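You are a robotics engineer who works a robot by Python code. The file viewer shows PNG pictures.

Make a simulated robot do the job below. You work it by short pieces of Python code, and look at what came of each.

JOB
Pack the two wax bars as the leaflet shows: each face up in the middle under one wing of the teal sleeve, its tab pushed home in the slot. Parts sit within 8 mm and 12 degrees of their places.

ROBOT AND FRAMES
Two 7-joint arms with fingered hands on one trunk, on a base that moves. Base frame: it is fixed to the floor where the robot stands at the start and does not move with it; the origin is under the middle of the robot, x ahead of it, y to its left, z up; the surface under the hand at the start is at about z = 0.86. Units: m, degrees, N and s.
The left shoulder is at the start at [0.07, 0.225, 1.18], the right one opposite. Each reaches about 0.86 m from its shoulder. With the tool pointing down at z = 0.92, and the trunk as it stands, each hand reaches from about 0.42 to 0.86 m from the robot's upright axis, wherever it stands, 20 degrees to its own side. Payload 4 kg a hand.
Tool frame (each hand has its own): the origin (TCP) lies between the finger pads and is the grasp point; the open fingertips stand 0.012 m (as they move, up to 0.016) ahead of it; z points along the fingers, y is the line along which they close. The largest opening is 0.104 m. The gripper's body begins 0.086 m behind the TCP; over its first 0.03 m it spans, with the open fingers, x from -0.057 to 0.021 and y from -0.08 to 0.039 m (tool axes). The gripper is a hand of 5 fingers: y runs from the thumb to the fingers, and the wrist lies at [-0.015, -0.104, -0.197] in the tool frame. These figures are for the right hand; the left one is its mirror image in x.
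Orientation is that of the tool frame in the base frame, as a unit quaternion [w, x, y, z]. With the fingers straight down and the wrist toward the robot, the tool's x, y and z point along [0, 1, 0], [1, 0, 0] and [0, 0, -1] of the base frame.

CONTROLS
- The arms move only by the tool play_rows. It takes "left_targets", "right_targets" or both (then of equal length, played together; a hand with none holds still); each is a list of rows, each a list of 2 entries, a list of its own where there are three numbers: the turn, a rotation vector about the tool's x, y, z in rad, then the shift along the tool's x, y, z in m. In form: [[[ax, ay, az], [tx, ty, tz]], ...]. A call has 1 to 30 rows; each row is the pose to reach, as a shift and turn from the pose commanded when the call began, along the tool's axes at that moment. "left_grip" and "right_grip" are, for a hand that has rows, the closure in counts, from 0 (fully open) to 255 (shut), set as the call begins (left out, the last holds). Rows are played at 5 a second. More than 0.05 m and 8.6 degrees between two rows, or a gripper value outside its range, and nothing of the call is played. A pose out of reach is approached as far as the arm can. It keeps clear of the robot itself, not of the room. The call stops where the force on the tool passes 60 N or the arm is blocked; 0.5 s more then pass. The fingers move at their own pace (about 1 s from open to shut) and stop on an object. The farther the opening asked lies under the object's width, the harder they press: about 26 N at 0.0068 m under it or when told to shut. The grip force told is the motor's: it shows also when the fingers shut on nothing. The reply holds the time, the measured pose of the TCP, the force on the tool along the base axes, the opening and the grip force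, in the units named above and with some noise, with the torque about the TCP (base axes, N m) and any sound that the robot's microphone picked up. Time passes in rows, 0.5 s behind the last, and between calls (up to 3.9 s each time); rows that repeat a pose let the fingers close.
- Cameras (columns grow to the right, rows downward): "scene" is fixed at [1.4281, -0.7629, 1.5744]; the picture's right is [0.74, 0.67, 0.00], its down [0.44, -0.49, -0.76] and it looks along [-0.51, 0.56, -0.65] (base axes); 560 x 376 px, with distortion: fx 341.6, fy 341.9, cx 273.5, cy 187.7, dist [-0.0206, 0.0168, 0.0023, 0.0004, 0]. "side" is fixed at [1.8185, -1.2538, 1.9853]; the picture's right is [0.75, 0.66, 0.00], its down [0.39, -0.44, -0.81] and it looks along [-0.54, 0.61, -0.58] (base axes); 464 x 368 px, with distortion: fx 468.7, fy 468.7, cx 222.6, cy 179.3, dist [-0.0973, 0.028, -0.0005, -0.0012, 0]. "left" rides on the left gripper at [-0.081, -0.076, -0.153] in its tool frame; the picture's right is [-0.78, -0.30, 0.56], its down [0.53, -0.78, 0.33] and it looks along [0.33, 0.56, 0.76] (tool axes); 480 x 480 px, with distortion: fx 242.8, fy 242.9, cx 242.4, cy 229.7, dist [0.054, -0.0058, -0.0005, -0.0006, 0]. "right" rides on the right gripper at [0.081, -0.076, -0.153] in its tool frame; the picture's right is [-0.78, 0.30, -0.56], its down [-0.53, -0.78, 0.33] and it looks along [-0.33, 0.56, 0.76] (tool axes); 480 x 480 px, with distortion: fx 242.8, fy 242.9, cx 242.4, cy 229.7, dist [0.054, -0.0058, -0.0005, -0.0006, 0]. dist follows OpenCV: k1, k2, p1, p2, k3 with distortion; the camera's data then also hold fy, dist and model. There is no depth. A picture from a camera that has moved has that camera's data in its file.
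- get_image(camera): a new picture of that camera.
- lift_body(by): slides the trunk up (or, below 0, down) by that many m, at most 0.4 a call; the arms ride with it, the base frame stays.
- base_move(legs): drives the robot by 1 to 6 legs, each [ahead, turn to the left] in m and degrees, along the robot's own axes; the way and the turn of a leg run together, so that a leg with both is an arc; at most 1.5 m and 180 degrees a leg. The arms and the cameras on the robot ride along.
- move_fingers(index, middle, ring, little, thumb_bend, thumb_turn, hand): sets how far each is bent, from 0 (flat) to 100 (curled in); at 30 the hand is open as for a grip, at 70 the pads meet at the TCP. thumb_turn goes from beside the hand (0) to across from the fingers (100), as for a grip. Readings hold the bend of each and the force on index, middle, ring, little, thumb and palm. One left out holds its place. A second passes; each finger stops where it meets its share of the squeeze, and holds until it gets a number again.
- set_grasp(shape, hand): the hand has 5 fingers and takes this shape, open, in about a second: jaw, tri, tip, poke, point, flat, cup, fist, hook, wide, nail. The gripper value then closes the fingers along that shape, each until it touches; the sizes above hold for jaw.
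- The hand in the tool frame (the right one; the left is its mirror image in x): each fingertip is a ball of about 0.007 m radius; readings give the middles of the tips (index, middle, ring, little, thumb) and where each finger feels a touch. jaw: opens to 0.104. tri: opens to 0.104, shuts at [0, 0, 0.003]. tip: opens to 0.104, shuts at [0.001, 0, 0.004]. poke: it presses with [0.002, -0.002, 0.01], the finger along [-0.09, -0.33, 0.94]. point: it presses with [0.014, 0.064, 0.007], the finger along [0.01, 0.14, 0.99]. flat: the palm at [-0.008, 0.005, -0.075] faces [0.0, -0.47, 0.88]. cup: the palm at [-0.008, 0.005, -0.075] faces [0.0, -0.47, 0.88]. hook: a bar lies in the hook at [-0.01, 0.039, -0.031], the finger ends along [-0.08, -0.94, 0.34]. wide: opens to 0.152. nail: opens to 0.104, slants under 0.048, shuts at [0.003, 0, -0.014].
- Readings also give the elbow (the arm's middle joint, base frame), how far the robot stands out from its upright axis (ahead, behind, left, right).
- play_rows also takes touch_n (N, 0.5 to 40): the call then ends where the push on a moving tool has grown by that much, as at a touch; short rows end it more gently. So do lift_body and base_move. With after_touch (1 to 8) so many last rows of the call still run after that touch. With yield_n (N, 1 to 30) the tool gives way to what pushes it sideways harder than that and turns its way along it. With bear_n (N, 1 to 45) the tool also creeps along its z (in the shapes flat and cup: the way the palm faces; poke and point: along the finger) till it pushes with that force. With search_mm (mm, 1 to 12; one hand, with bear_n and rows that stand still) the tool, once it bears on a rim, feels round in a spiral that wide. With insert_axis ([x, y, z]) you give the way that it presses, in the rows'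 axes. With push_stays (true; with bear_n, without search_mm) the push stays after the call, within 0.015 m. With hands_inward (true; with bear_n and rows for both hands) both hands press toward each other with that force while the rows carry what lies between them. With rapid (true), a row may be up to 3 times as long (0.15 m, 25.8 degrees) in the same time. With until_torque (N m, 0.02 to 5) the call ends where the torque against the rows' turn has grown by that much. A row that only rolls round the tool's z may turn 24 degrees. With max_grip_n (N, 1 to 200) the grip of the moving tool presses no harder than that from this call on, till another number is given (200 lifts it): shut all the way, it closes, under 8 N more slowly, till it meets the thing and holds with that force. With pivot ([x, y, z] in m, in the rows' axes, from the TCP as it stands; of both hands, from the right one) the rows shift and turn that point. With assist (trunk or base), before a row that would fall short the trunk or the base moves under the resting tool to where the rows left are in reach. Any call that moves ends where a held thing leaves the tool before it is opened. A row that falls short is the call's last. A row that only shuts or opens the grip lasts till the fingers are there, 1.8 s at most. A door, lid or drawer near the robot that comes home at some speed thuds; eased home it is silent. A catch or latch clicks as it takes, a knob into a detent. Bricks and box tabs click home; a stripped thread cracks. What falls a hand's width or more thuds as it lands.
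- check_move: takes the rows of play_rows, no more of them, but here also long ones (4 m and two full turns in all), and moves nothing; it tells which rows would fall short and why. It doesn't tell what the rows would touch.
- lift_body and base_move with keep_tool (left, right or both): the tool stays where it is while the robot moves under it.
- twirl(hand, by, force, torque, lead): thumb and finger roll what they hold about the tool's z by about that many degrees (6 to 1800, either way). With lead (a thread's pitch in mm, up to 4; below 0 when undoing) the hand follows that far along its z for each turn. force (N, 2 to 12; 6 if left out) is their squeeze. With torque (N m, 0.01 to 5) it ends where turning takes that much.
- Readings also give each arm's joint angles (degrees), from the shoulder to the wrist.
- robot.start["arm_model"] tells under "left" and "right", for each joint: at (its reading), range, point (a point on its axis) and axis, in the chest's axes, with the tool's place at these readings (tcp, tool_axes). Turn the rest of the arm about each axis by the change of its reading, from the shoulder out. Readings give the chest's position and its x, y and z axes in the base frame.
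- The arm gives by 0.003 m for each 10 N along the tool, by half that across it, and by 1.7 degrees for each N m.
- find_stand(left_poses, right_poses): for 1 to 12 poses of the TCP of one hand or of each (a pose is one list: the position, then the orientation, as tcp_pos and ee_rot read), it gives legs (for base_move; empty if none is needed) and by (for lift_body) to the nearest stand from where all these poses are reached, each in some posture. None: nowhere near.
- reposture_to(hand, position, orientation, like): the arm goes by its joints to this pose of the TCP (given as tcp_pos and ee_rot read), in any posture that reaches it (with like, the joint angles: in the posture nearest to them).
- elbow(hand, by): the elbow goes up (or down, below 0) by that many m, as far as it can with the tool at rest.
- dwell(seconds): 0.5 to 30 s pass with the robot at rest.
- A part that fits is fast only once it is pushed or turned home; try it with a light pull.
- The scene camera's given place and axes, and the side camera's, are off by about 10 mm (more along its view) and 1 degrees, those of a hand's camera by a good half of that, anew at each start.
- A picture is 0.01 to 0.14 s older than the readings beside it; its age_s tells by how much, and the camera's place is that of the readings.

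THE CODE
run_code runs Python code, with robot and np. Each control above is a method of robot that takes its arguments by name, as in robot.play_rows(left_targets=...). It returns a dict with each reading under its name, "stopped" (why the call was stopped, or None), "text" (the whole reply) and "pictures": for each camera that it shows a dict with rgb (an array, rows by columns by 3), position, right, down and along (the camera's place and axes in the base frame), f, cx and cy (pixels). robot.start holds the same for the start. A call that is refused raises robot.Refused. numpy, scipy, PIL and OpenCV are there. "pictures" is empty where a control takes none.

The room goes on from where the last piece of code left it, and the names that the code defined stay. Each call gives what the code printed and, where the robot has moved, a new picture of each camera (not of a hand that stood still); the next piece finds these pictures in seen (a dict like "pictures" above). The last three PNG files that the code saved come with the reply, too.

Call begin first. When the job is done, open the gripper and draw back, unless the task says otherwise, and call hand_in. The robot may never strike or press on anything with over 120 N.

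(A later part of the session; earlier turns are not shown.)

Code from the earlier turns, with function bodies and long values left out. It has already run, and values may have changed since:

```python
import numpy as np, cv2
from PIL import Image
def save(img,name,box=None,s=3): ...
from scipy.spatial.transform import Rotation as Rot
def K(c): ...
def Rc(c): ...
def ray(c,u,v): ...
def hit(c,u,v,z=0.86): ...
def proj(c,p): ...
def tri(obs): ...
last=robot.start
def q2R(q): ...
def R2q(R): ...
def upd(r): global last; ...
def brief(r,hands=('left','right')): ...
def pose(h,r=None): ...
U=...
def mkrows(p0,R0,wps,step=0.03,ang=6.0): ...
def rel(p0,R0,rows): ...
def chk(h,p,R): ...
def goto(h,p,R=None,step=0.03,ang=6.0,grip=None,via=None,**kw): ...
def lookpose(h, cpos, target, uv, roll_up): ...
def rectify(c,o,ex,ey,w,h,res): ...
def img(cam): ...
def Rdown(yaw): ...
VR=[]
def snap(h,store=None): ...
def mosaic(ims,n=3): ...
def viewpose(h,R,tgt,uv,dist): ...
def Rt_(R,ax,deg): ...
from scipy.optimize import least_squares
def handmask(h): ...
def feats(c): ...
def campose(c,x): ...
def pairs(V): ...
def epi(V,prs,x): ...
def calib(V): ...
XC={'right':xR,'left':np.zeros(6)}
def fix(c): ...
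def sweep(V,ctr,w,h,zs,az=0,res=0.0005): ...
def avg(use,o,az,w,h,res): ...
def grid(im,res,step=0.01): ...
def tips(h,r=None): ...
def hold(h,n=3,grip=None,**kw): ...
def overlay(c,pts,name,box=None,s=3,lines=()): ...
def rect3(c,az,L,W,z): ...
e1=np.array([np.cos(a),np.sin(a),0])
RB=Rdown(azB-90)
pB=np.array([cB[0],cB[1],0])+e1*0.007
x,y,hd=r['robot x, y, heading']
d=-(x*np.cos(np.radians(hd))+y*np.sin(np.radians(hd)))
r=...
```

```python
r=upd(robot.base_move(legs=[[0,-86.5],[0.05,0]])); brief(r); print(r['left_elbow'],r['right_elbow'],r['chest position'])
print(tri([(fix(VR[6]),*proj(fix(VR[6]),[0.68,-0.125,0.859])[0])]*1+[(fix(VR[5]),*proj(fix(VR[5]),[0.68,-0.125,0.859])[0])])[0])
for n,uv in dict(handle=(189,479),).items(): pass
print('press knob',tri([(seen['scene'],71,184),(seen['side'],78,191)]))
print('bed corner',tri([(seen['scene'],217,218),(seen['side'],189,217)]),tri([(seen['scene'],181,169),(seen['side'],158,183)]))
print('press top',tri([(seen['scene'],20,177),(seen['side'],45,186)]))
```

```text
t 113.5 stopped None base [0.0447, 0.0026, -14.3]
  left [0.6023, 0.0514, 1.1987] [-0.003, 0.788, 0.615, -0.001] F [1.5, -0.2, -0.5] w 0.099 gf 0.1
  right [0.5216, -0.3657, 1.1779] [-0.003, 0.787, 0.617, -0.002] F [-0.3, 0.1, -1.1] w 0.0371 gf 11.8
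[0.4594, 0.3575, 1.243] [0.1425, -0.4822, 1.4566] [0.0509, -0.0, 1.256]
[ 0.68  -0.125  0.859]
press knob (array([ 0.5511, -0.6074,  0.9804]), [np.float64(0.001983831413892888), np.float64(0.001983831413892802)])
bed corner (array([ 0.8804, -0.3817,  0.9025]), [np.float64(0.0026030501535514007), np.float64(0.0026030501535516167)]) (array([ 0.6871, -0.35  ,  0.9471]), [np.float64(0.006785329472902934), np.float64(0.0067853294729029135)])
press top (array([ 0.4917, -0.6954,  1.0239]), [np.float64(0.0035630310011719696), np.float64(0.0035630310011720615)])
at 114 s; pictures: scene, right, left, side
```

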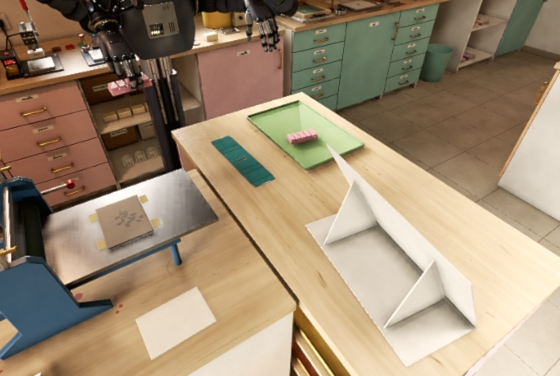

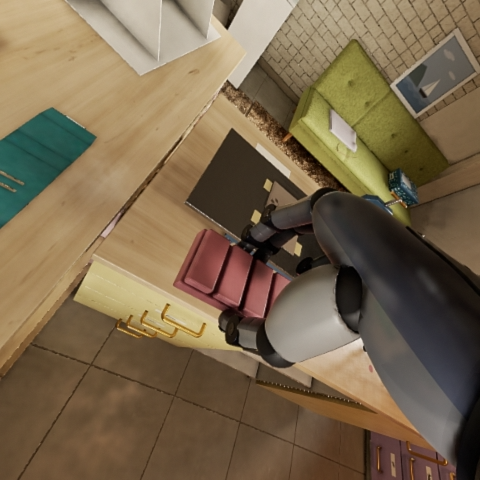

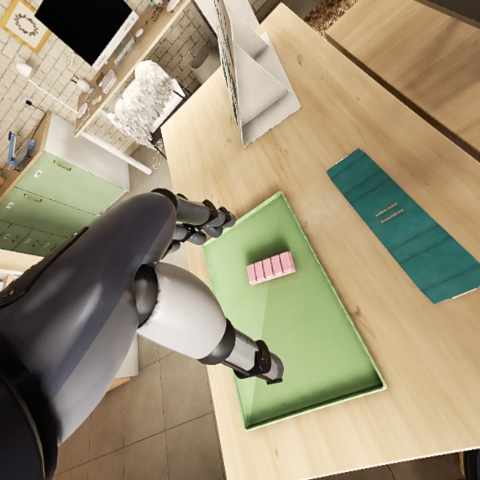

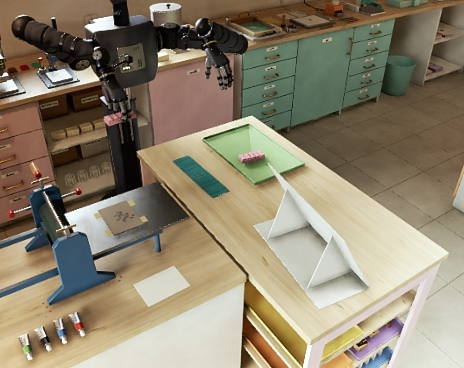

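```python
r=upd(robot.lift_body(by=-0.06)); brief(r)
VL=[]; snap('left',VL)
cS=np.array([0.684,-0.134,0.862]); cA=np.array([0.7641,0.1106,0.883])
plan=[(-13,'x',0,cS,(350,170),0.32),(-13,'x',20,cS,(350,260),0.3),(-13,'x',-15,cS,(330,150),0.33),(-13,'y',20,cS,(350,170),0.3),(-13,'y',-20,cS,(350,200),0.33),(-45,'x',0,cS,(340,180),0.3),(-75,'x',0,cS,(340,180),0.3),(20,'x',0,cS,(350,200),0.3),(-26,'x',0,cA,(330,200),0.27),(10,'x',10,cA,(330,200),0.28),(-55,'x',0,cA,(330,200),0.28)]
for yaw,ax,a,tg,uv,dist in plan:
    R=Rt_(Rdown(yaw),ax,a); p=viewpose('left',R,tg,uv,dist)
    tx=chk('left',p,R); print(yaw,ax,a,p,tx[:60].replace('\n',' '))
    if 'every row' in tx and p[2]>0.93:
        r=goto('left',p,R); robot.dwell(seconds=0.5); snap('left',VL)
xL=calib(VL); XC['left']=xL
Image.fromarray(mosaic([c['rgb'] for c in VL],4)).save('a.png')
```

```text
t 114.8 stopped None base [0.0444, 0.0027, -14.3]
  left [0.5979, 0.0537, 1.1404] [-0.001, 0.789, 0.615, 0.0] F [0.0, -0.3, -0.3] w 0.099 gf 0.0
  right [0.5168, -0.3647, 1.1192] [0.0, 0.787, 0.617, 0.001] F [0.5, 0.1, -1.2] w 0.0371 gf 11.8
-13 x 0 [0.6143 0.0062 0.9736] every row is in reach left fingertips at the last pose, as n
-13 x 20 [ 0.7312 -0.078   0.9915] every row is in reach left fingertips at the last pose, as n
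-13 x -15 [0.5602 0.0143 0.9246] every row is in reach left fingertips at the last pose, as n
-13 y 20 [ 0.6155 -0.0373  0.9919] every row is in reach left fingertips at the last pose, as n
-13 y -20 [0.639  0.0241 0.9557] every row is in reach left fingertips at the last pose, as n
-45 x 0 [0.6967 0.0012 0.96  ] every row is in reach left fingertips at the last pose, as n
-75 x 0 [ 0.7626 -0.0233  0.96  ] every row is in reach left fingertips at the last pose, as n
20 x 0 [ 0.588  -0.0613  0.9729] every row is in reach left fingertips at the last pose, as n
-26 x 0 [0.7459 0.2124 0.9627] every row is in reach left fingertips at the last pose, as n
10 x 10 [0.7006 0.1843 0.9814] every row is in reach left fingertips at the last pose, as n
-55 x 0 [0.7947 0.2127 0.9713] every row is in reach left fingertips at the last pose, as n
1714 inl 945 med 0.7513368037121503 before 1.0801188286104222
x [-2.9722  2.3398 -0.9317] [-0.1057  0.1368  0.1997] sd [0.1854 0.2506 0.3772 0.0242 0.0307 0.0242]
at 141 s; pictures: scene, right, left, side, a.png
```

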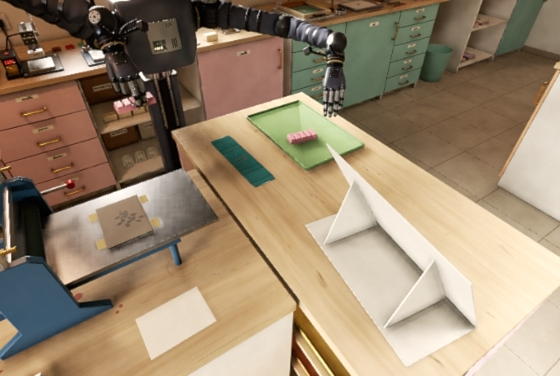

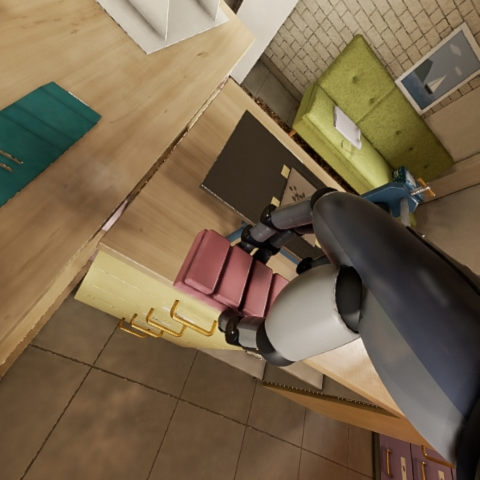

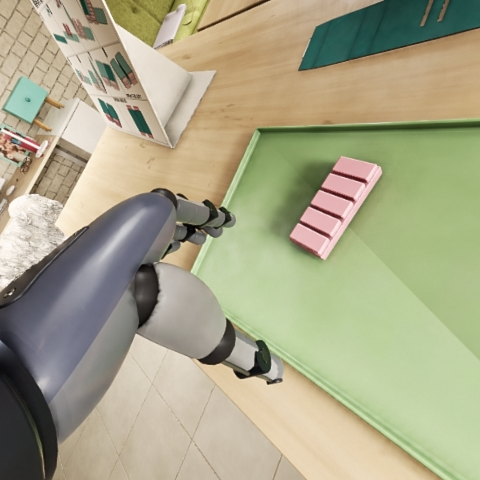

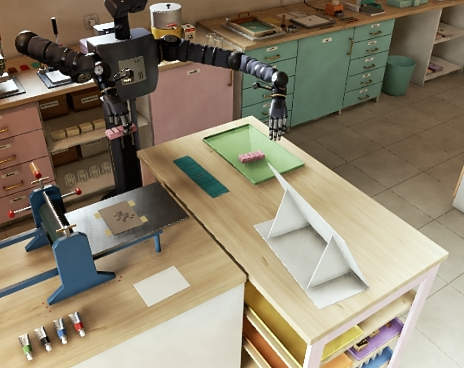

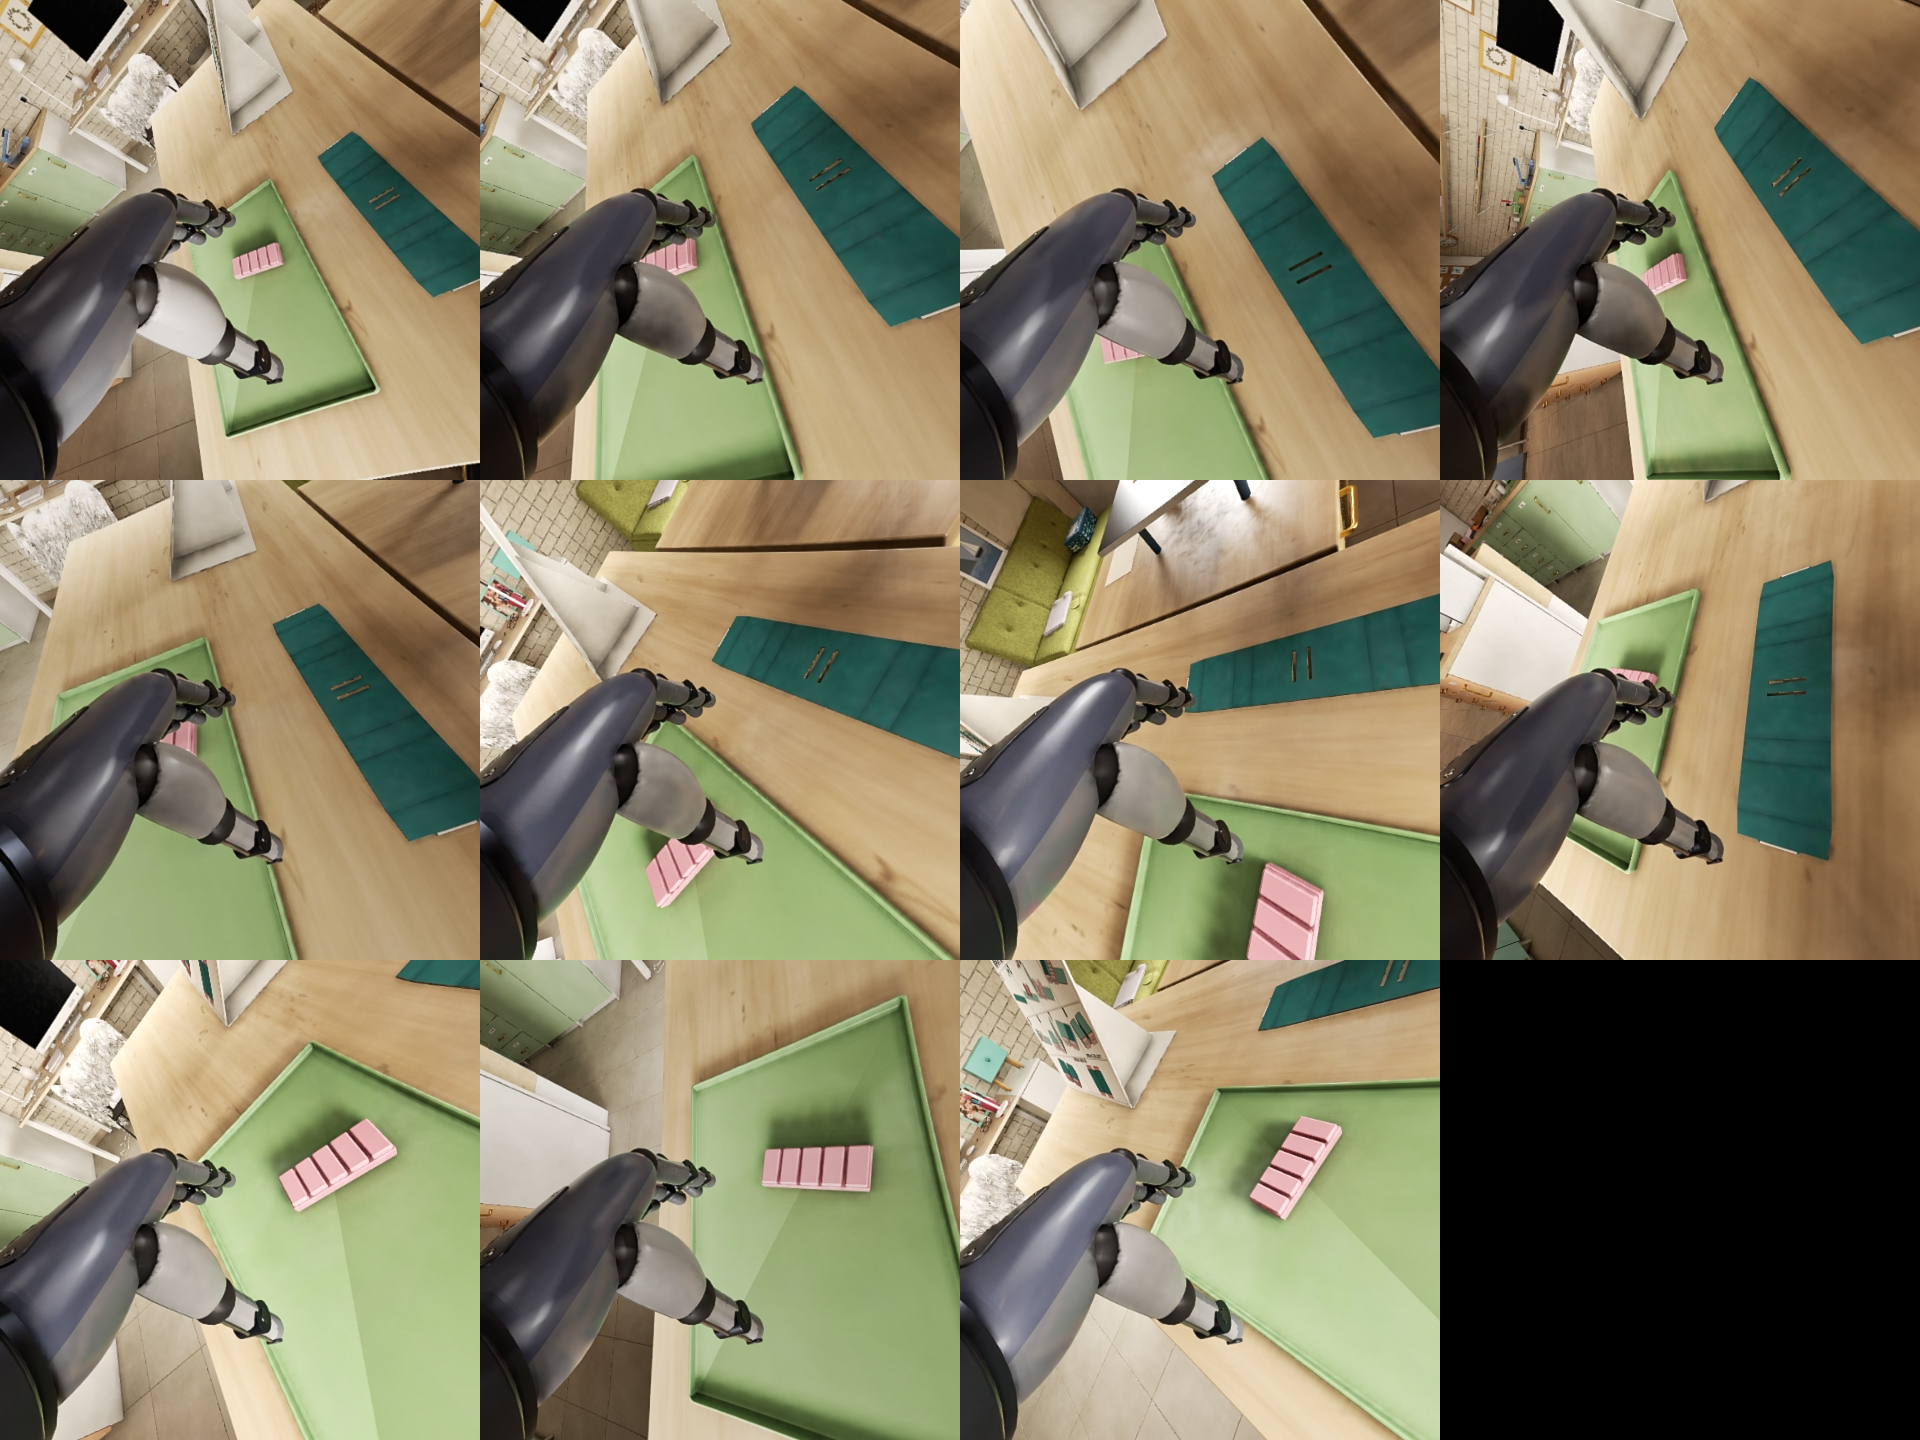

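```python
zs=np.arange(0.85,0.895,0.0005)
zsl,useS=sweep(VL,(0.684,-0.134),0.05,0.11,zs,-13)
za,useA=sweep(VL,(0.7641,0.1106),0.07,0.025,zs,64)
sweep(VL,(0.84,-0.17),0.04,0.11,zs,-13)
Image.fromarray(grid(avg(useS,[0.684,-0.134,zsl],-13.1,0.36,0.12,0.0002),0.0002)).save('a.png')
Image.fromarray(grid(avg(useA,[0.7641,0.1106,za],64.2,0.2,0.12,0.0002),0.0002)).save('b.png')
save(VL[2]['rgb'],'c.png',(380,370,480,460),10)
```

```text
8 views best z 0.8595 0.936
5 views best z 0.8815 0.707
8 views best z 0.8595 0.972
at 141 s; pictures: a.png, b.png, c.png
```

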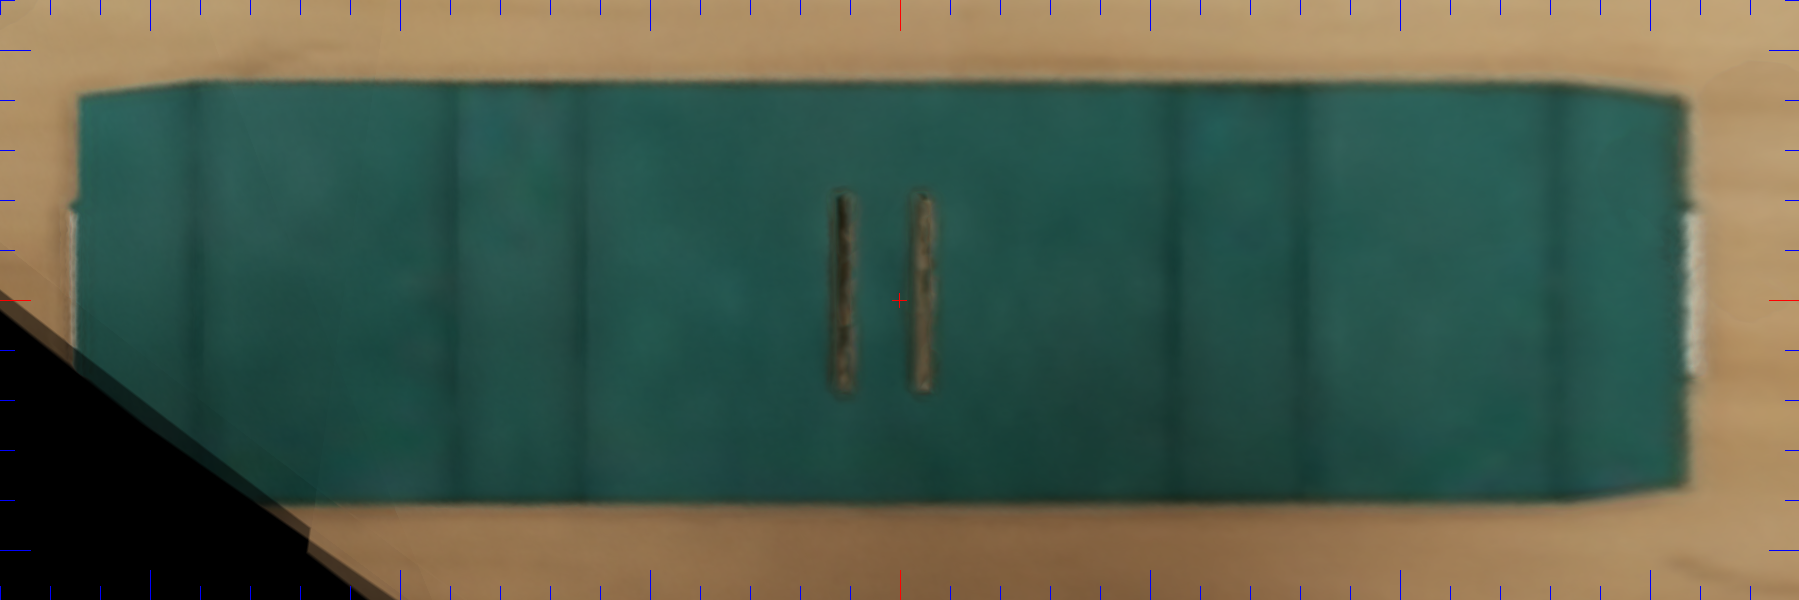

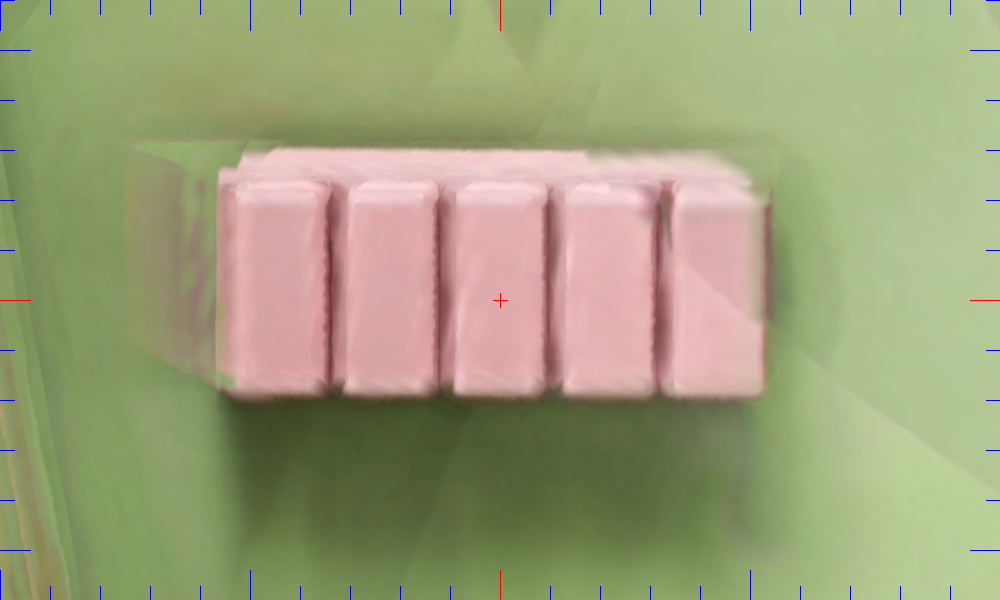

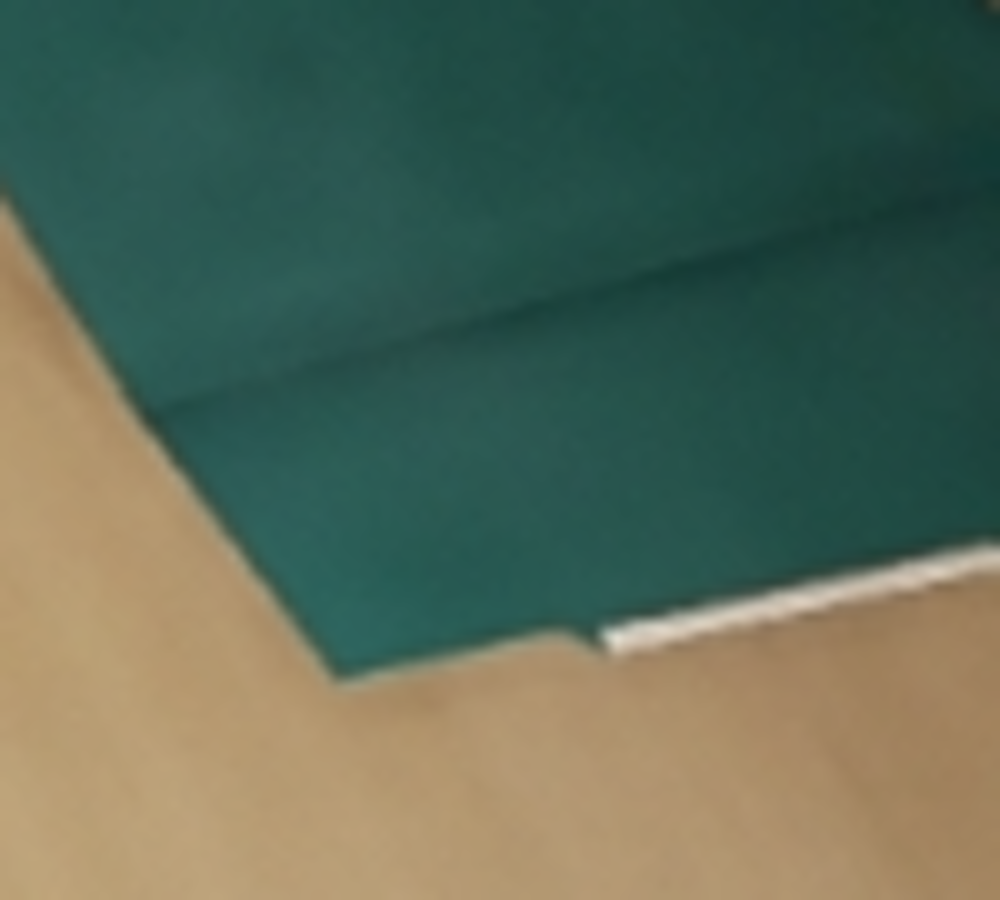

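```python
O=np.array([0.6811,-0.1318,0.860]); AZ=-13.1
def setframe():
    global U,V,Z,MS
    a=np.radians(AZ); U=np.array([np.cos(a),np.sin(a),0]); V=np.array([-np.sin(a),np.cos(a),0]); Z=np.array([0,0,1.]); MS=np.array([U,V,Z]).T
setframe()
def W(u,v,z): return O+MS@np.array([u,v,z])/1000.
def Sf(p): return (np.array(p)-O)@MS*1000
def settle(h,p,R,tol=0.0007,n=2):
    for i in range(n):
        r=upd(robot.dwell(seconds=0.5)); p0,R0=pose(h)
        if np.linalg.norm(p0-p)<tol and np.linalg.norm(Rot.from_matrix(R0.T@R).as_rotvec())<0.006: break
        goto(h,p,R)
    return last
Rl=Rdown(AZ-30); r=goto('left',viewpose('left',Rl,W(30,0,20),(330,170),0.36),Rl); brief(r,['left'])
RS=Rdown(AZ)
print(chk('right',W(34.5,9,40),RS))
r=goto('right',W(34.5,9,60),RS,via=[(W(-20,-60,150),RS)])
r=goto('right',W(34.5,9,28),RS,step=0.01); settle('right',W(34.5,9,28),RS); brief(last); print(Sf(pose('right')[0]))
def barlines(u,v,z,az=0):
    c=W(u,v,z); return [rect3(c,AZ+90+az,0.109,0.044,c[2]),rect3(c,AZ+90+az,0.107,0.041,c[2]+0.022)]
def baselines(z=0):
    return [np.array([W(-59,-42,z),W(-59,42,z),W(59,42,z),W(59,-42,z),W(-59,-42,z)]),np.array([W(8,-20,z),W(8,20,z)]),np.array([W(-8,-20,z),W(-8,20,z)])]
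zz=Sf(pose('right')[0])[2]-15
c=fix(snap('left')); overlay(c,tips('right'),'a.png',(240,80,440,280),5,barlines(33.5,0,zz)+baselines())
c=fix(snap('right')); overlay(c,tips('right'),'b.png',(100,150,380,430),3.5,barlines(33.5,0,zz)+baselines())
```

```text
t 142.7 stopped None base [0.0444, 0.0027, -14.3]
  left [0.6872, 0.0298, 1.0158] [-0.002, 0.918, 0.397, 0.001] F [-0.3, 0.0, -0.1] w 0.099 gf 0.1
right hand would fall short: row 2, 3, 4 (row 2: joint 1, 2 at its end (1 is at the shoulder); short by 0.031 m and 0.0 degrees; another posture of the arm reaches the last pose; with assist the robot looks for a place from which the rows are in reach)
right fingertips at the last pose, as now bent (base frame): [[0.743, -0.127, 0.896], [0.739, -0.145, 0.896], [0.707, -0.154, 0.965], [0.703, -0.165, 0.971], [0.69, -0.124, 0.897]]
t 146.7 stopped None base [0.0444, 0.0027, -14.3]
  left [0.6868, 0.0314, 1.0154] [-0.002, 0.918, 0.396, 0.0] F [-0.3, -0.1, -0.5] w 0.099 gf 0.0
  right [0.5971, -0.2554, 1.0491] [-0.001, 0.785, 0.62, 0.003] F [-0.2, 0.2, -1.0] w 0.0363 gf 12.2
[ -53.7999 -139.4221  189.1   ]
at 147 s; pictures: scene, right, left, side, a.png, b.png
```

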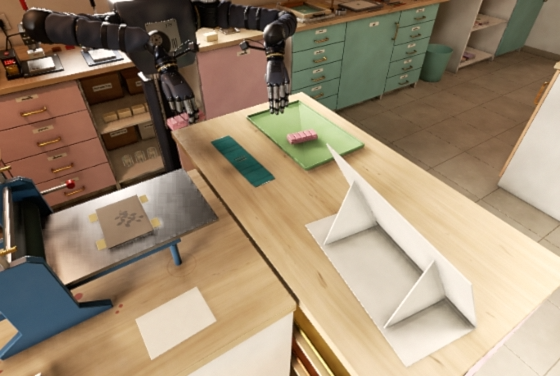

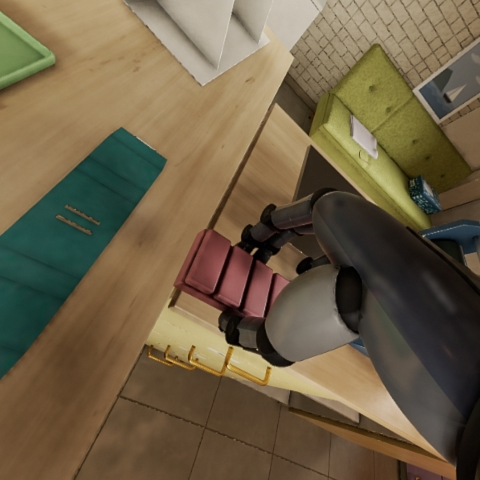

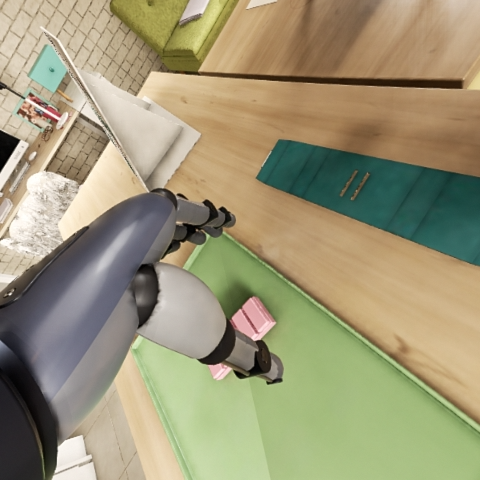

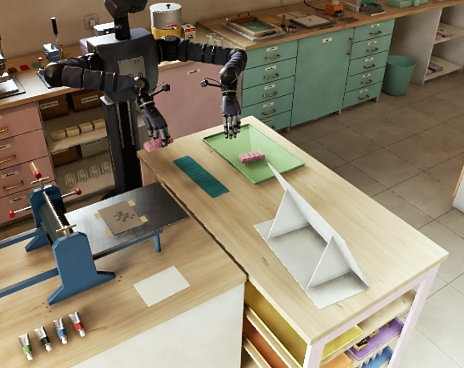

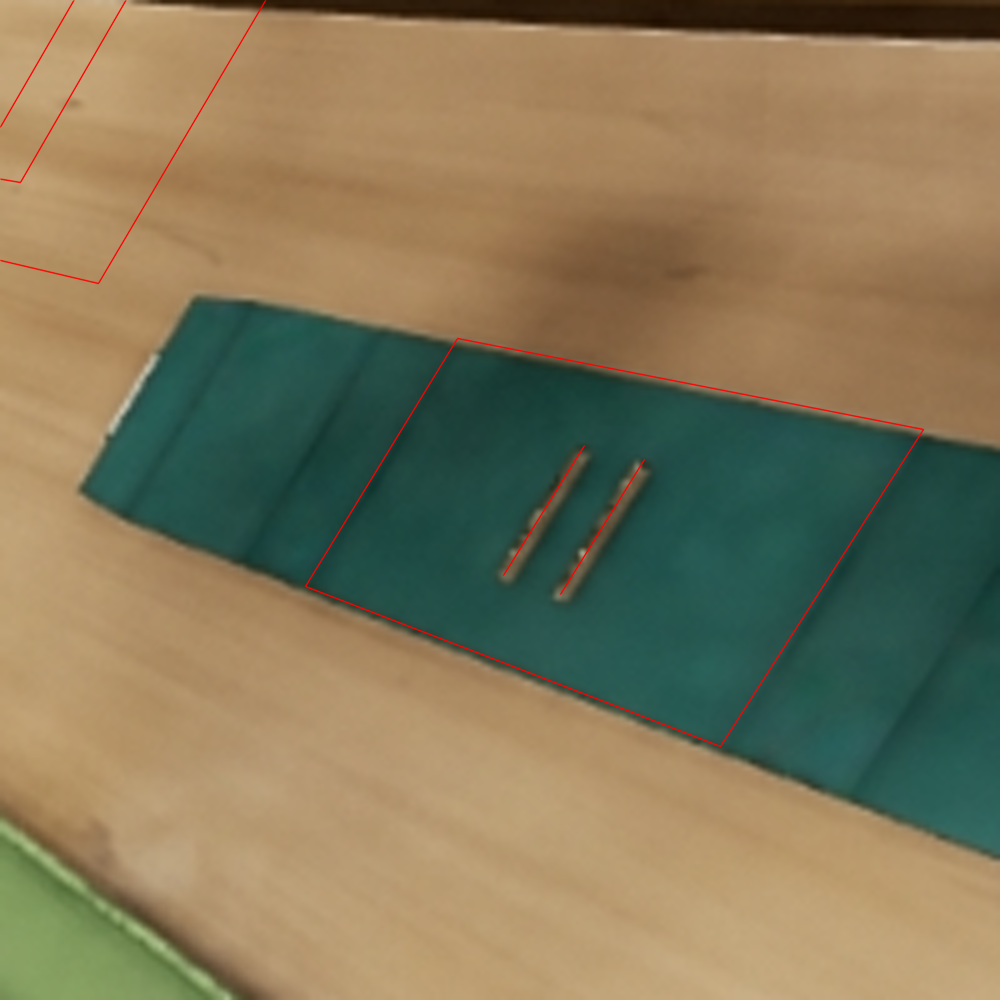

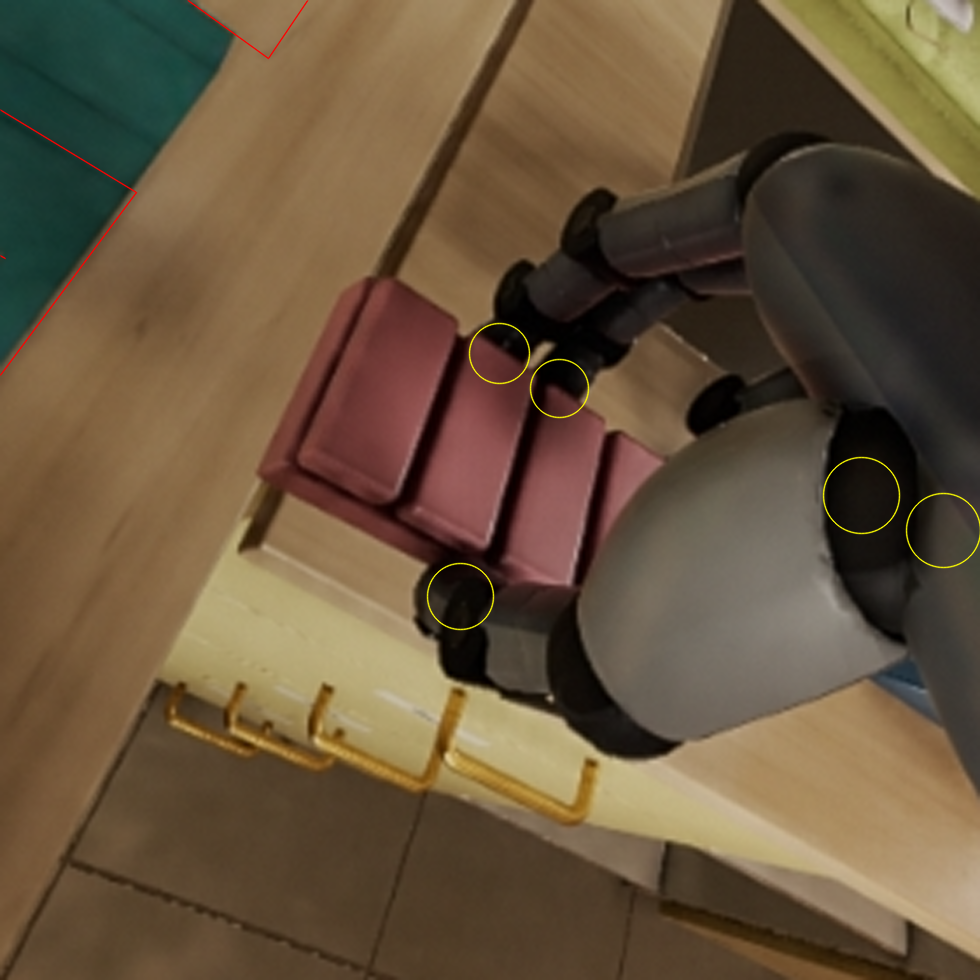

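```python
print(last['right_joint angles'],last['right_elbow'],last.get('right_touch'),last['right_fingertips'])
_goto=goto
def goto(h,p,R=None,**kw):
    r=_goto(h,p,R,**kw)
    e=np.linalg.norm(pose(h)[0]-np.array(p))
    if not r['stopped'] and e>0.006 and 'bear_n' not in kw:
        print('FELL SHORT',h,round(e,4),r['text'].splitlines()[-1]); raise RuntimeError('short')
    return r
r=goto('left',[0.66,0.14,1.08],Rdown(AZ))
r=upd(robot.reposture_to(hand='right',position=[0.56,-0.30,1.10],orientation=R2q(RS),like=[86.8,54.4,-68.1,109.7,65.0,-86.4,51.6]))
brief(r); print(r['right_joint angles'],r['right_elbow'],r.get('right_touch'))
print(chk('right',W(34.5,9,20),RS))
```

```text
[-66.6, 146.6, 68.6, 101.3, 71.7, -63.8, 73.7] [0.2749, -0.4608, 1.3004] [[0.0086, 0.0221, 0.0042], [-0.0085, 0.0217, 0.0033], None, None, [0.0006, -0.0217, 0.0026]] [[0.0093, 0.0248, 0.0044], [-0.0085, 0.0255, 0.0039], [-0.0257, -0.004, -0.0648], [-0.0372, -0.0051, -0.071], [0.0006, -0.0276, 0.0031]]
Traceback (most recent call last):
  File "code28", line 11, in <module>
    r=upd(robot.reposture_to(hand='right',position=[0.56,-0.30,1.10],orientation=R2q(RS),like=[86.8,54.4,-68.1,109.7,65.0,-86.4,51.6]))
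          ~~~~~~~~~~~~~~~~~~^^^^^^^^^^^^^^^^^^^^^^^^^^^^^^^^^^^^^^^^^^^^^^^^^^^^^^^^^^^^^^^^^^^^^^^^^^^^^^^^^^^^^^^^^^^^^^^^^^^^^^^^^^
Refused: it found no way there; nothing moved
at 148 s; pictures: scene, left, side
```

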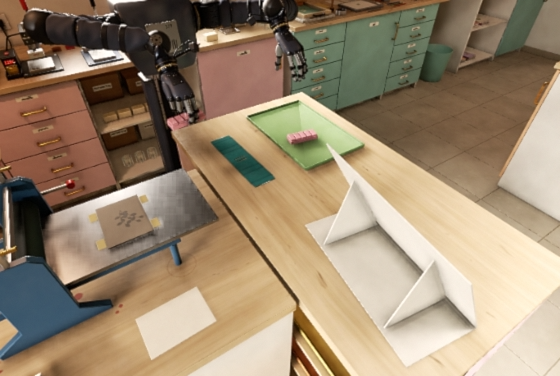

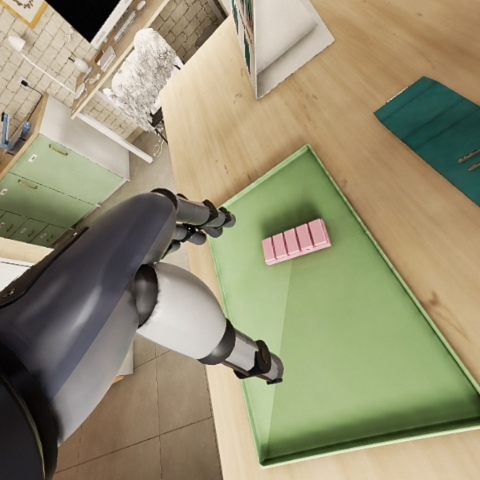

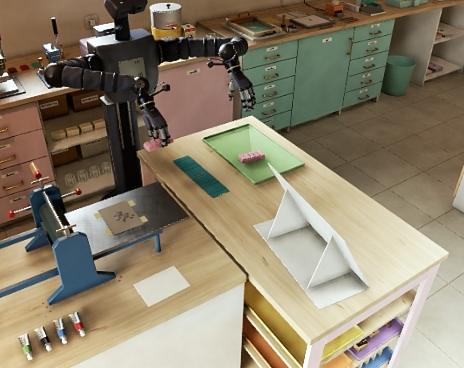

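```python
AM=robot.start['arm_model']
def fk(h,q,r=None,allpts=False):
    m=AM[h]; R=np.eye(3); t=np.zeros(3); pts=[]
    for i in range(7):
        a=np.array(m['axis'][i]); a=a/np.linalg.norm(a); p=np.array(m['point'][i]); pts.append(R@p+t)
        Ri=Rot.from_rotvec(a*np.radians(q[i]-m['at'][i])).as_matrix()
        t=R@(p-Ri@p)+t; R=R@Ri
    r=r or last; C=np.array(r['chest axes']).T; c0=np.array(r['chest position'])
    p=c0+C@(R@np.array(m['tcp'])+t); Rw=C@R@np.array(m['tool_axes']).T
    if allpts: return p,Rw,c0+np.array(pts)@C.T
    return p,Rw
print(fk('right',last['right_joint angles'])[0],pose('right')[0])
def ik(h,p,R,q0,w=0.002,r=None):
    rg=np.array(AM[h]['range']); q0=np.clip(np.array(q0,float),rg[:,0]+2.1,rg[:,1]-2.1)
    def f(q):
        pp,RR=fk(h,q,r); return np.r_[(pp-p)*1000,Rot.from_matrix(R.T@RR).as_rotvec()*200,(q-q0)*w]
    s=least_squares(f,q0,bounds=(rg[:,0]+2,rg[:,1]-2)); e=f(s.x)
    return s.x,np.linalg.norm(e[:3]),np.degrees(np.linalg.norm(e[3:6])/200)
qc=np.array(last['right_joint angles'])
C=np.array(last['chest axes']).T;c0=np.array(last['chest position'])
for loc in [(0.42,-0.38,-0.17),(0.40,-0.42,-0.17),(0.38,-0.36,-0.2)]:
    p=c0+C@np.array(loc)
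    qa,e,_=ik('right',p,RS,[-20,100,20,110,70,-60,60]); qb,e2_,_=ik('right',p,RS,[20,70,-20,110,70,-60,60])
    print(loc,p,qa.round(),e,qb.round(),e2_)
```

```text
[ 0.5972 -0.2542  1.0493] [ 0.5968 -0.2547  1.049 ]
(0.42, -0.38, -0.17) [ 0.3588 -0.4714  1.0198] [-24.  77.  36. 131.  69. -75.  33.] 9.335958554467045e-05 [ 29. 105. -31. 131.  75. -50.  42.] 9.29916115347135e-05
(0.4, -0.42, -0.17) [ 0.3296 -0.5052  1.0198] [-29.  69.  47. 129.  71. -80.  22.] 0.00010256149416446493 [ -9.  59.  37. 129.  66. -93.  17.] 0.00014617981170678265
(0.38, -0.36, -0.2) [ 0.325  -0.4421  0.9898] [-33.  70.  41. 140.  63. -77.  35.] 0.00010874788102314308 [ 30. 111. -41. 140.  64. -43.  54.] 0.00010544123931240162
at 148 s; pictures: none, as the robot has not moved
```

```python
def jpath(h,qa,qb,n=20):
    ps=[fk(h,qa+(qb-qa)*t) for t in np.linspace(0,1,n)]
    P_=np.array([p for p,R in ps]); d=P_[-1]-P_[0]
    t=np.clip((P_-P_[0])@d/(d@d+1e-9),0,1); dev=np.linalg.norm(P_-P_[0]-t[:,None]*d,axis=1).max()
    return round(dev,3),round(P_[:,2].min()-min(P_[0,2],P_[-1,2]),3),round(max(np.degrees(np.arccos(-R[2,2])) for p,R in ps)),P_[:,1].min().round(3)
for loc in [(0.48,-0.45,-0.17),(0.50,-0.38,-0.15),(0.55,-0.33,-0.12)]:
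  p=c0+C@np.array(loc)
  for seed in ([-30,120,30,105,70,-65,60],[20,75,-20,105,70,-75,50],[55,65,-50,105,70,-75,50]):
    qa,e,_=ik('right',p,RS,seed,w=0.02); print(loc,p.round(3),qa.round(),round(e,1),jpath('right',qc,qa))
```

```text
code30:6: RuntimeWarning: invalid value encountered in arccos
  return round(dev,3),round(P_[:,2].min()-min(P_[0,2],P_[-1,2]),3),round(max(np.degrees(np.arccos(-R[2,2])) for p,R in ps)),P_[:,1].min().round(3)
(0.48, -0.45, -0.17) [ 0.4   -0.554  1.02 ] [-28.  87.  35. 112.  77. -63.  21.] 0.0 (np.float64(0.075), np.float64(0.0), 8, np.float64(-0.556))
(0.48, -0.45, -0.17) [ 0.4   -0.554  1.02 ] [ 25.  95. -24. 112.  81. -55.  23.] 0.0 (np.float64(0.12), np.float64(0.0), 16, np.float64(-0.6))
(0.48, -0.45, -0.17) [ 0.4   -0.554  1.02 ] [ 55.  92. -51. 112.  79. -58.  22.] 0.0 (np.float64(0.15), np.float64(0.0), 19, np.float64(-0.639))
(0.5, -0.38, -0.15) [ 0.436 -0.491  1.04 ] [-28. 103.  29. 116.  79. -55.  38.] 0.0 (np.float64(0.051), np.float64(0.0), 6, np.float64(-0.492))
(0.5, -0.38, -0.15) [ 0.436 -0.491  1.04 ] [ 37.  73. -19. 116.  67. -81.  30.] 0.0 (np.float64(0.149), np.float64(0.0), 16, np.float64(-0.61))
(0.5, -0.38, -0.15) [ 0.436 -0.491  1.04 ] [ 58.  81. -46. 116.  71. -72.  33.] 0.0 (np.float64(0.167), np.float64(0.0), 18, np.float64(-0.624))
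(0.55, -0.33, -0.12) [ 0.497 -0.455  1.07 ] [-37. 119.  37. 109.  85. -50.  45.] 0.0 (np.float64(0.02), np.float64(0.0), 4, np.float64(-0.455))
(0.55, -0.33, -0.12) [ 0.497 -0.455  1.07 ] [ 56.  58. -30. 109.  59. -93.  31.] 0.0 (np.float64(0.238), np.float64(-0.001), 16, np.float64(-0.652))
(0.55, -0.33, -0.12) [ 0.497 -0.455  1.07 ] [ 68.  65. -48. 109.  66. -84.  36.] 0.0 (np.float64(0.238), np.float64(0.0), 16, np.float64(-0.651))
at 148 s; pictures: none, as the robot has not moved
```

```python
r=upd(robot.lift_body(by=0.16)); brief(r,['right'])
r=upd(robot.reposture_to(hand='right',position=[0.436,-0.491,1.20],orientation=R2q(RS),like=[37,73,-19,116,67,-81,30]))
brief(r); print(r['right_joint angles'],r['right_elbow'],r.get('right_touch'))
print(chk('right',[0.58,-0.26,1.18],RS))
```

```text
t 150.9 stopped None base [0.0444, 0.0027, -14.3]
  right [0.598, -0.2535, 1.2079] [-0.001, 0.785, 0.62, 0.003] F [-0.3, 0.4, -0.3] w 0.0363 gf 12.1
Traceback (most recent call last):
  File "code31", line 3, in <module>
    r=upd(robot.reposture_to(hand='right',position=[0.436,-0.491,1.20],orientation=R2q(RS),like=[37,73,-19,116,67,-81,30]))
          ~~~~~~~~~~~~~~~~~~^^^^^^^^^^^^^^^^^^^^^^^^^^^^^^^^^^^^^^^^^^^^^^^^^^^^^^^^^^^^^^^^^^^^^^^^^^^^^^^^^^^^^^^^^^^^^^
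Refused: it found no way there; nothing moved
at 151 s; pictures: scene, right, left, side
```

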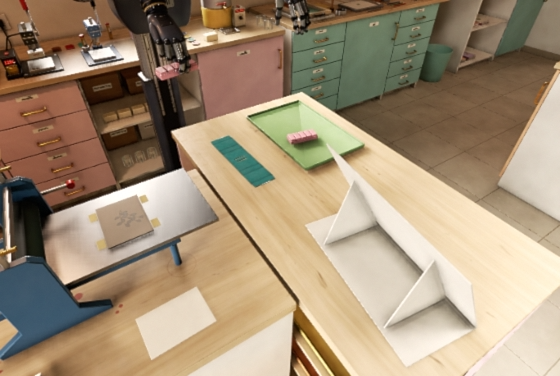

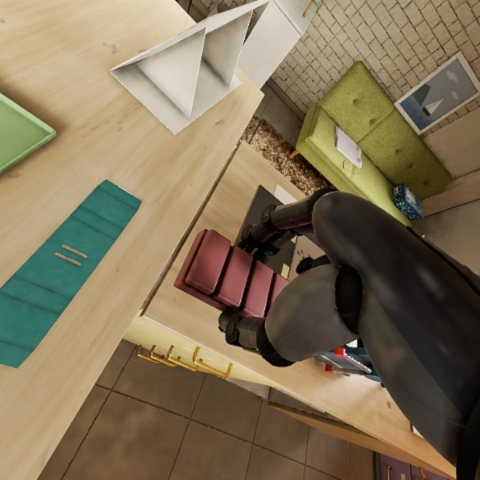

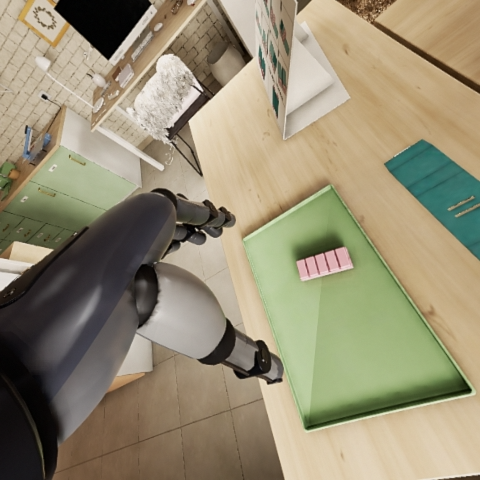

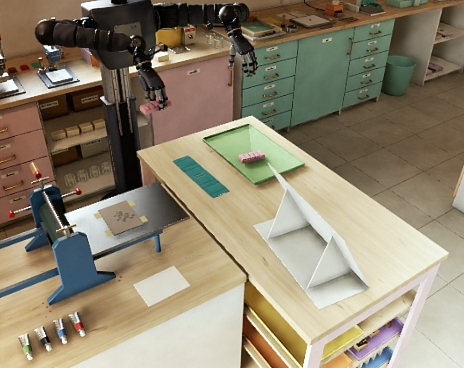

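```python
r=goto('right',[0.436,-0.491,1.20],RS); print(r['right_joint angles'],r['right_elbow'])
try:
    r=upd(robot.reposture_to(hand='right',position=[0.47,-0.45,1.20],orientation=R2q(RS),like=[50,65,-30,116,65,-85,32]))
    brief(r); print(r['right_joint angles'],r['right_elbow'],r.get('right_touch'))
except robot.Refused as e: print('refused',e)
print(chk('right',[0.58,-0.26,1.18],RS))
```

```text
[-36.1, 100.0, 38.9, 116.3, 77.0, -57.4, 37.5] [0.0302, -0.5582, 1.402]
t 156.7 stopped None base [0.0444, 0.0027, -14.3]
  left [0.6582, 0.1385, 1.2416] [0.0, 0.783, 0.622, 0.0] F [-0.4, -0.3, 0.1] w 0.099 gf 0.0
  right [0.4703, -0.4496, 1.2004] [0.0, 0.785, 0.62, -0.002] F [-0.2, -0.1, -1.2] w 0.0363 gf 11.2
[-35.8, 113.1, 37.8, 115.4, 80.1, -54.3, 47.6] [0.0774, -0.547, 1.4342] [[0.0084, 0.0233, 0.0049], [-0.0088, 0.0225, 0.0041], None, None, [0.0004, -0.0216, 0.003]]
every row is in reach
right fingertips at the last pose, as now bent (base frame): [[0.605, -0.257, 1.176], [0.602, -0.274, 1.176], [0.569, -0.283, 1.245], [0.565, -0.295, 1.251], [0.552, -0.254, 1.177]]
at 157 s; pictures: scene, right, side
```

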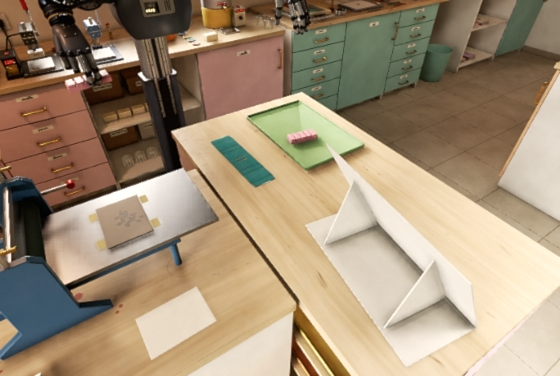

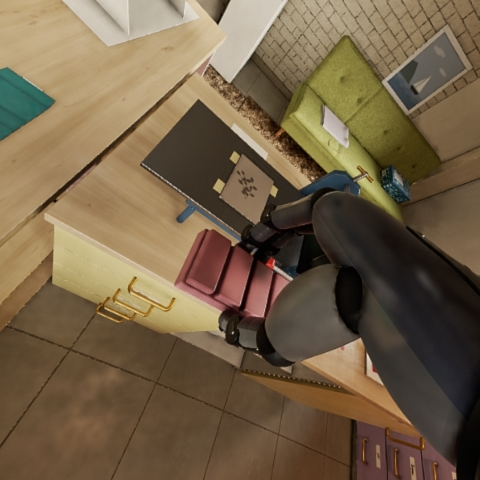

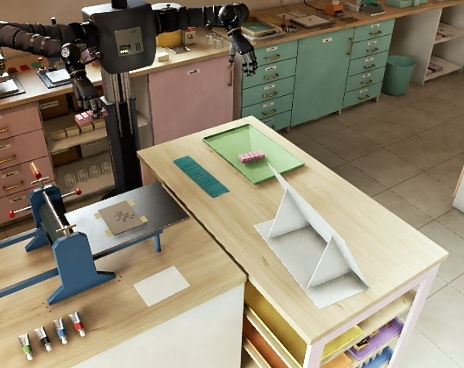

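```python
r=goto('right',[0.39,-0.56,1.20],RS); print(r['right_joint angles'],r['right_elbow'])
r=upd(robot.elbow(hand='right',by=-0.10)); print(r['right_joint angles'],r['right_elbow'],r['text'].splitlines()[-1])
```

```text
[-21.3, 85.3, 36.9, 110.9, 80.7, -70.5, 17.8] [-0.011, -0.5544, 1.3108]
[-21.4, 85.4, 36.9, 110.9, 80.7, -70.4, 17.9] [-0.011, -0.5544, 1.3108] chest axes: [[0.969, -0.2472, -0.0002], [0.2472, 0.969, 0.0002], [0.0001, -0.0002, 1.0]]
at 160 s; pictures: scene, right, side
```

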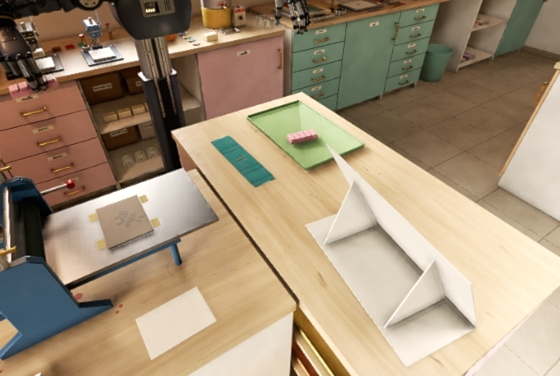

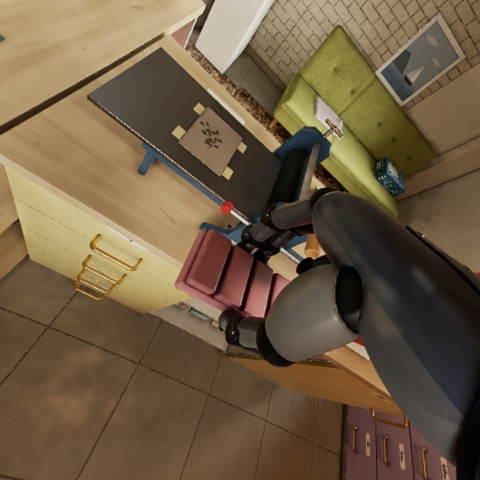

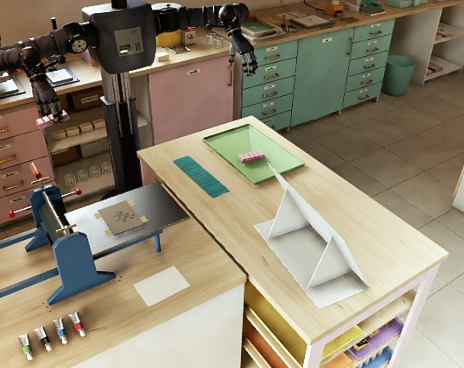

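```python
qc=np.array(last['right_joint angles'])
for p,seed in [([0.40,-0.55,1.17],[10,55,10,108,60,-95,10]),([0.46,-0.47,1.17],[40,58,-15,112,60,-95,25])]:
    qa,e,_=ik('right',np.array(p),RS,seed,w=0.05); print(qa.round(),e,jpath('right',np.array(last['right_joint angles']),qa))
    try:
        r=upd(robot.reposture_to(hand='right',position=p,orientation=R2q(RS),like=qa.tolist())); print(r['right_joint angles'],r['right_elbow'],r['stopped'])
    except robot.Refused as e: print('refused',e)
```

```text
[ 16.  58.  15. 113.  60. -94.  10.] 0.0027651393144812217 (np.float64(0.03), np.float64(-0.0), 0, np.float64(-0.577))
[13.2, 63.9, 13.7, 112.5, 64.3, -88.2, 13.4] [0.0339, -0.5389, 1.2024] None
[ 36.  59. -13. 115.  57. -91.  28.] 0.006274697631966569 (np.float64(0.004), np.float64(-0.004), 1, np.float64(-0.549))
[35.6, 58.0, -12.8, 115.5, 56.0, -92.1, 27.3] [0.1049, -0.5336, 1.1972] None
at 163 s; pictures: scene, right, side
```

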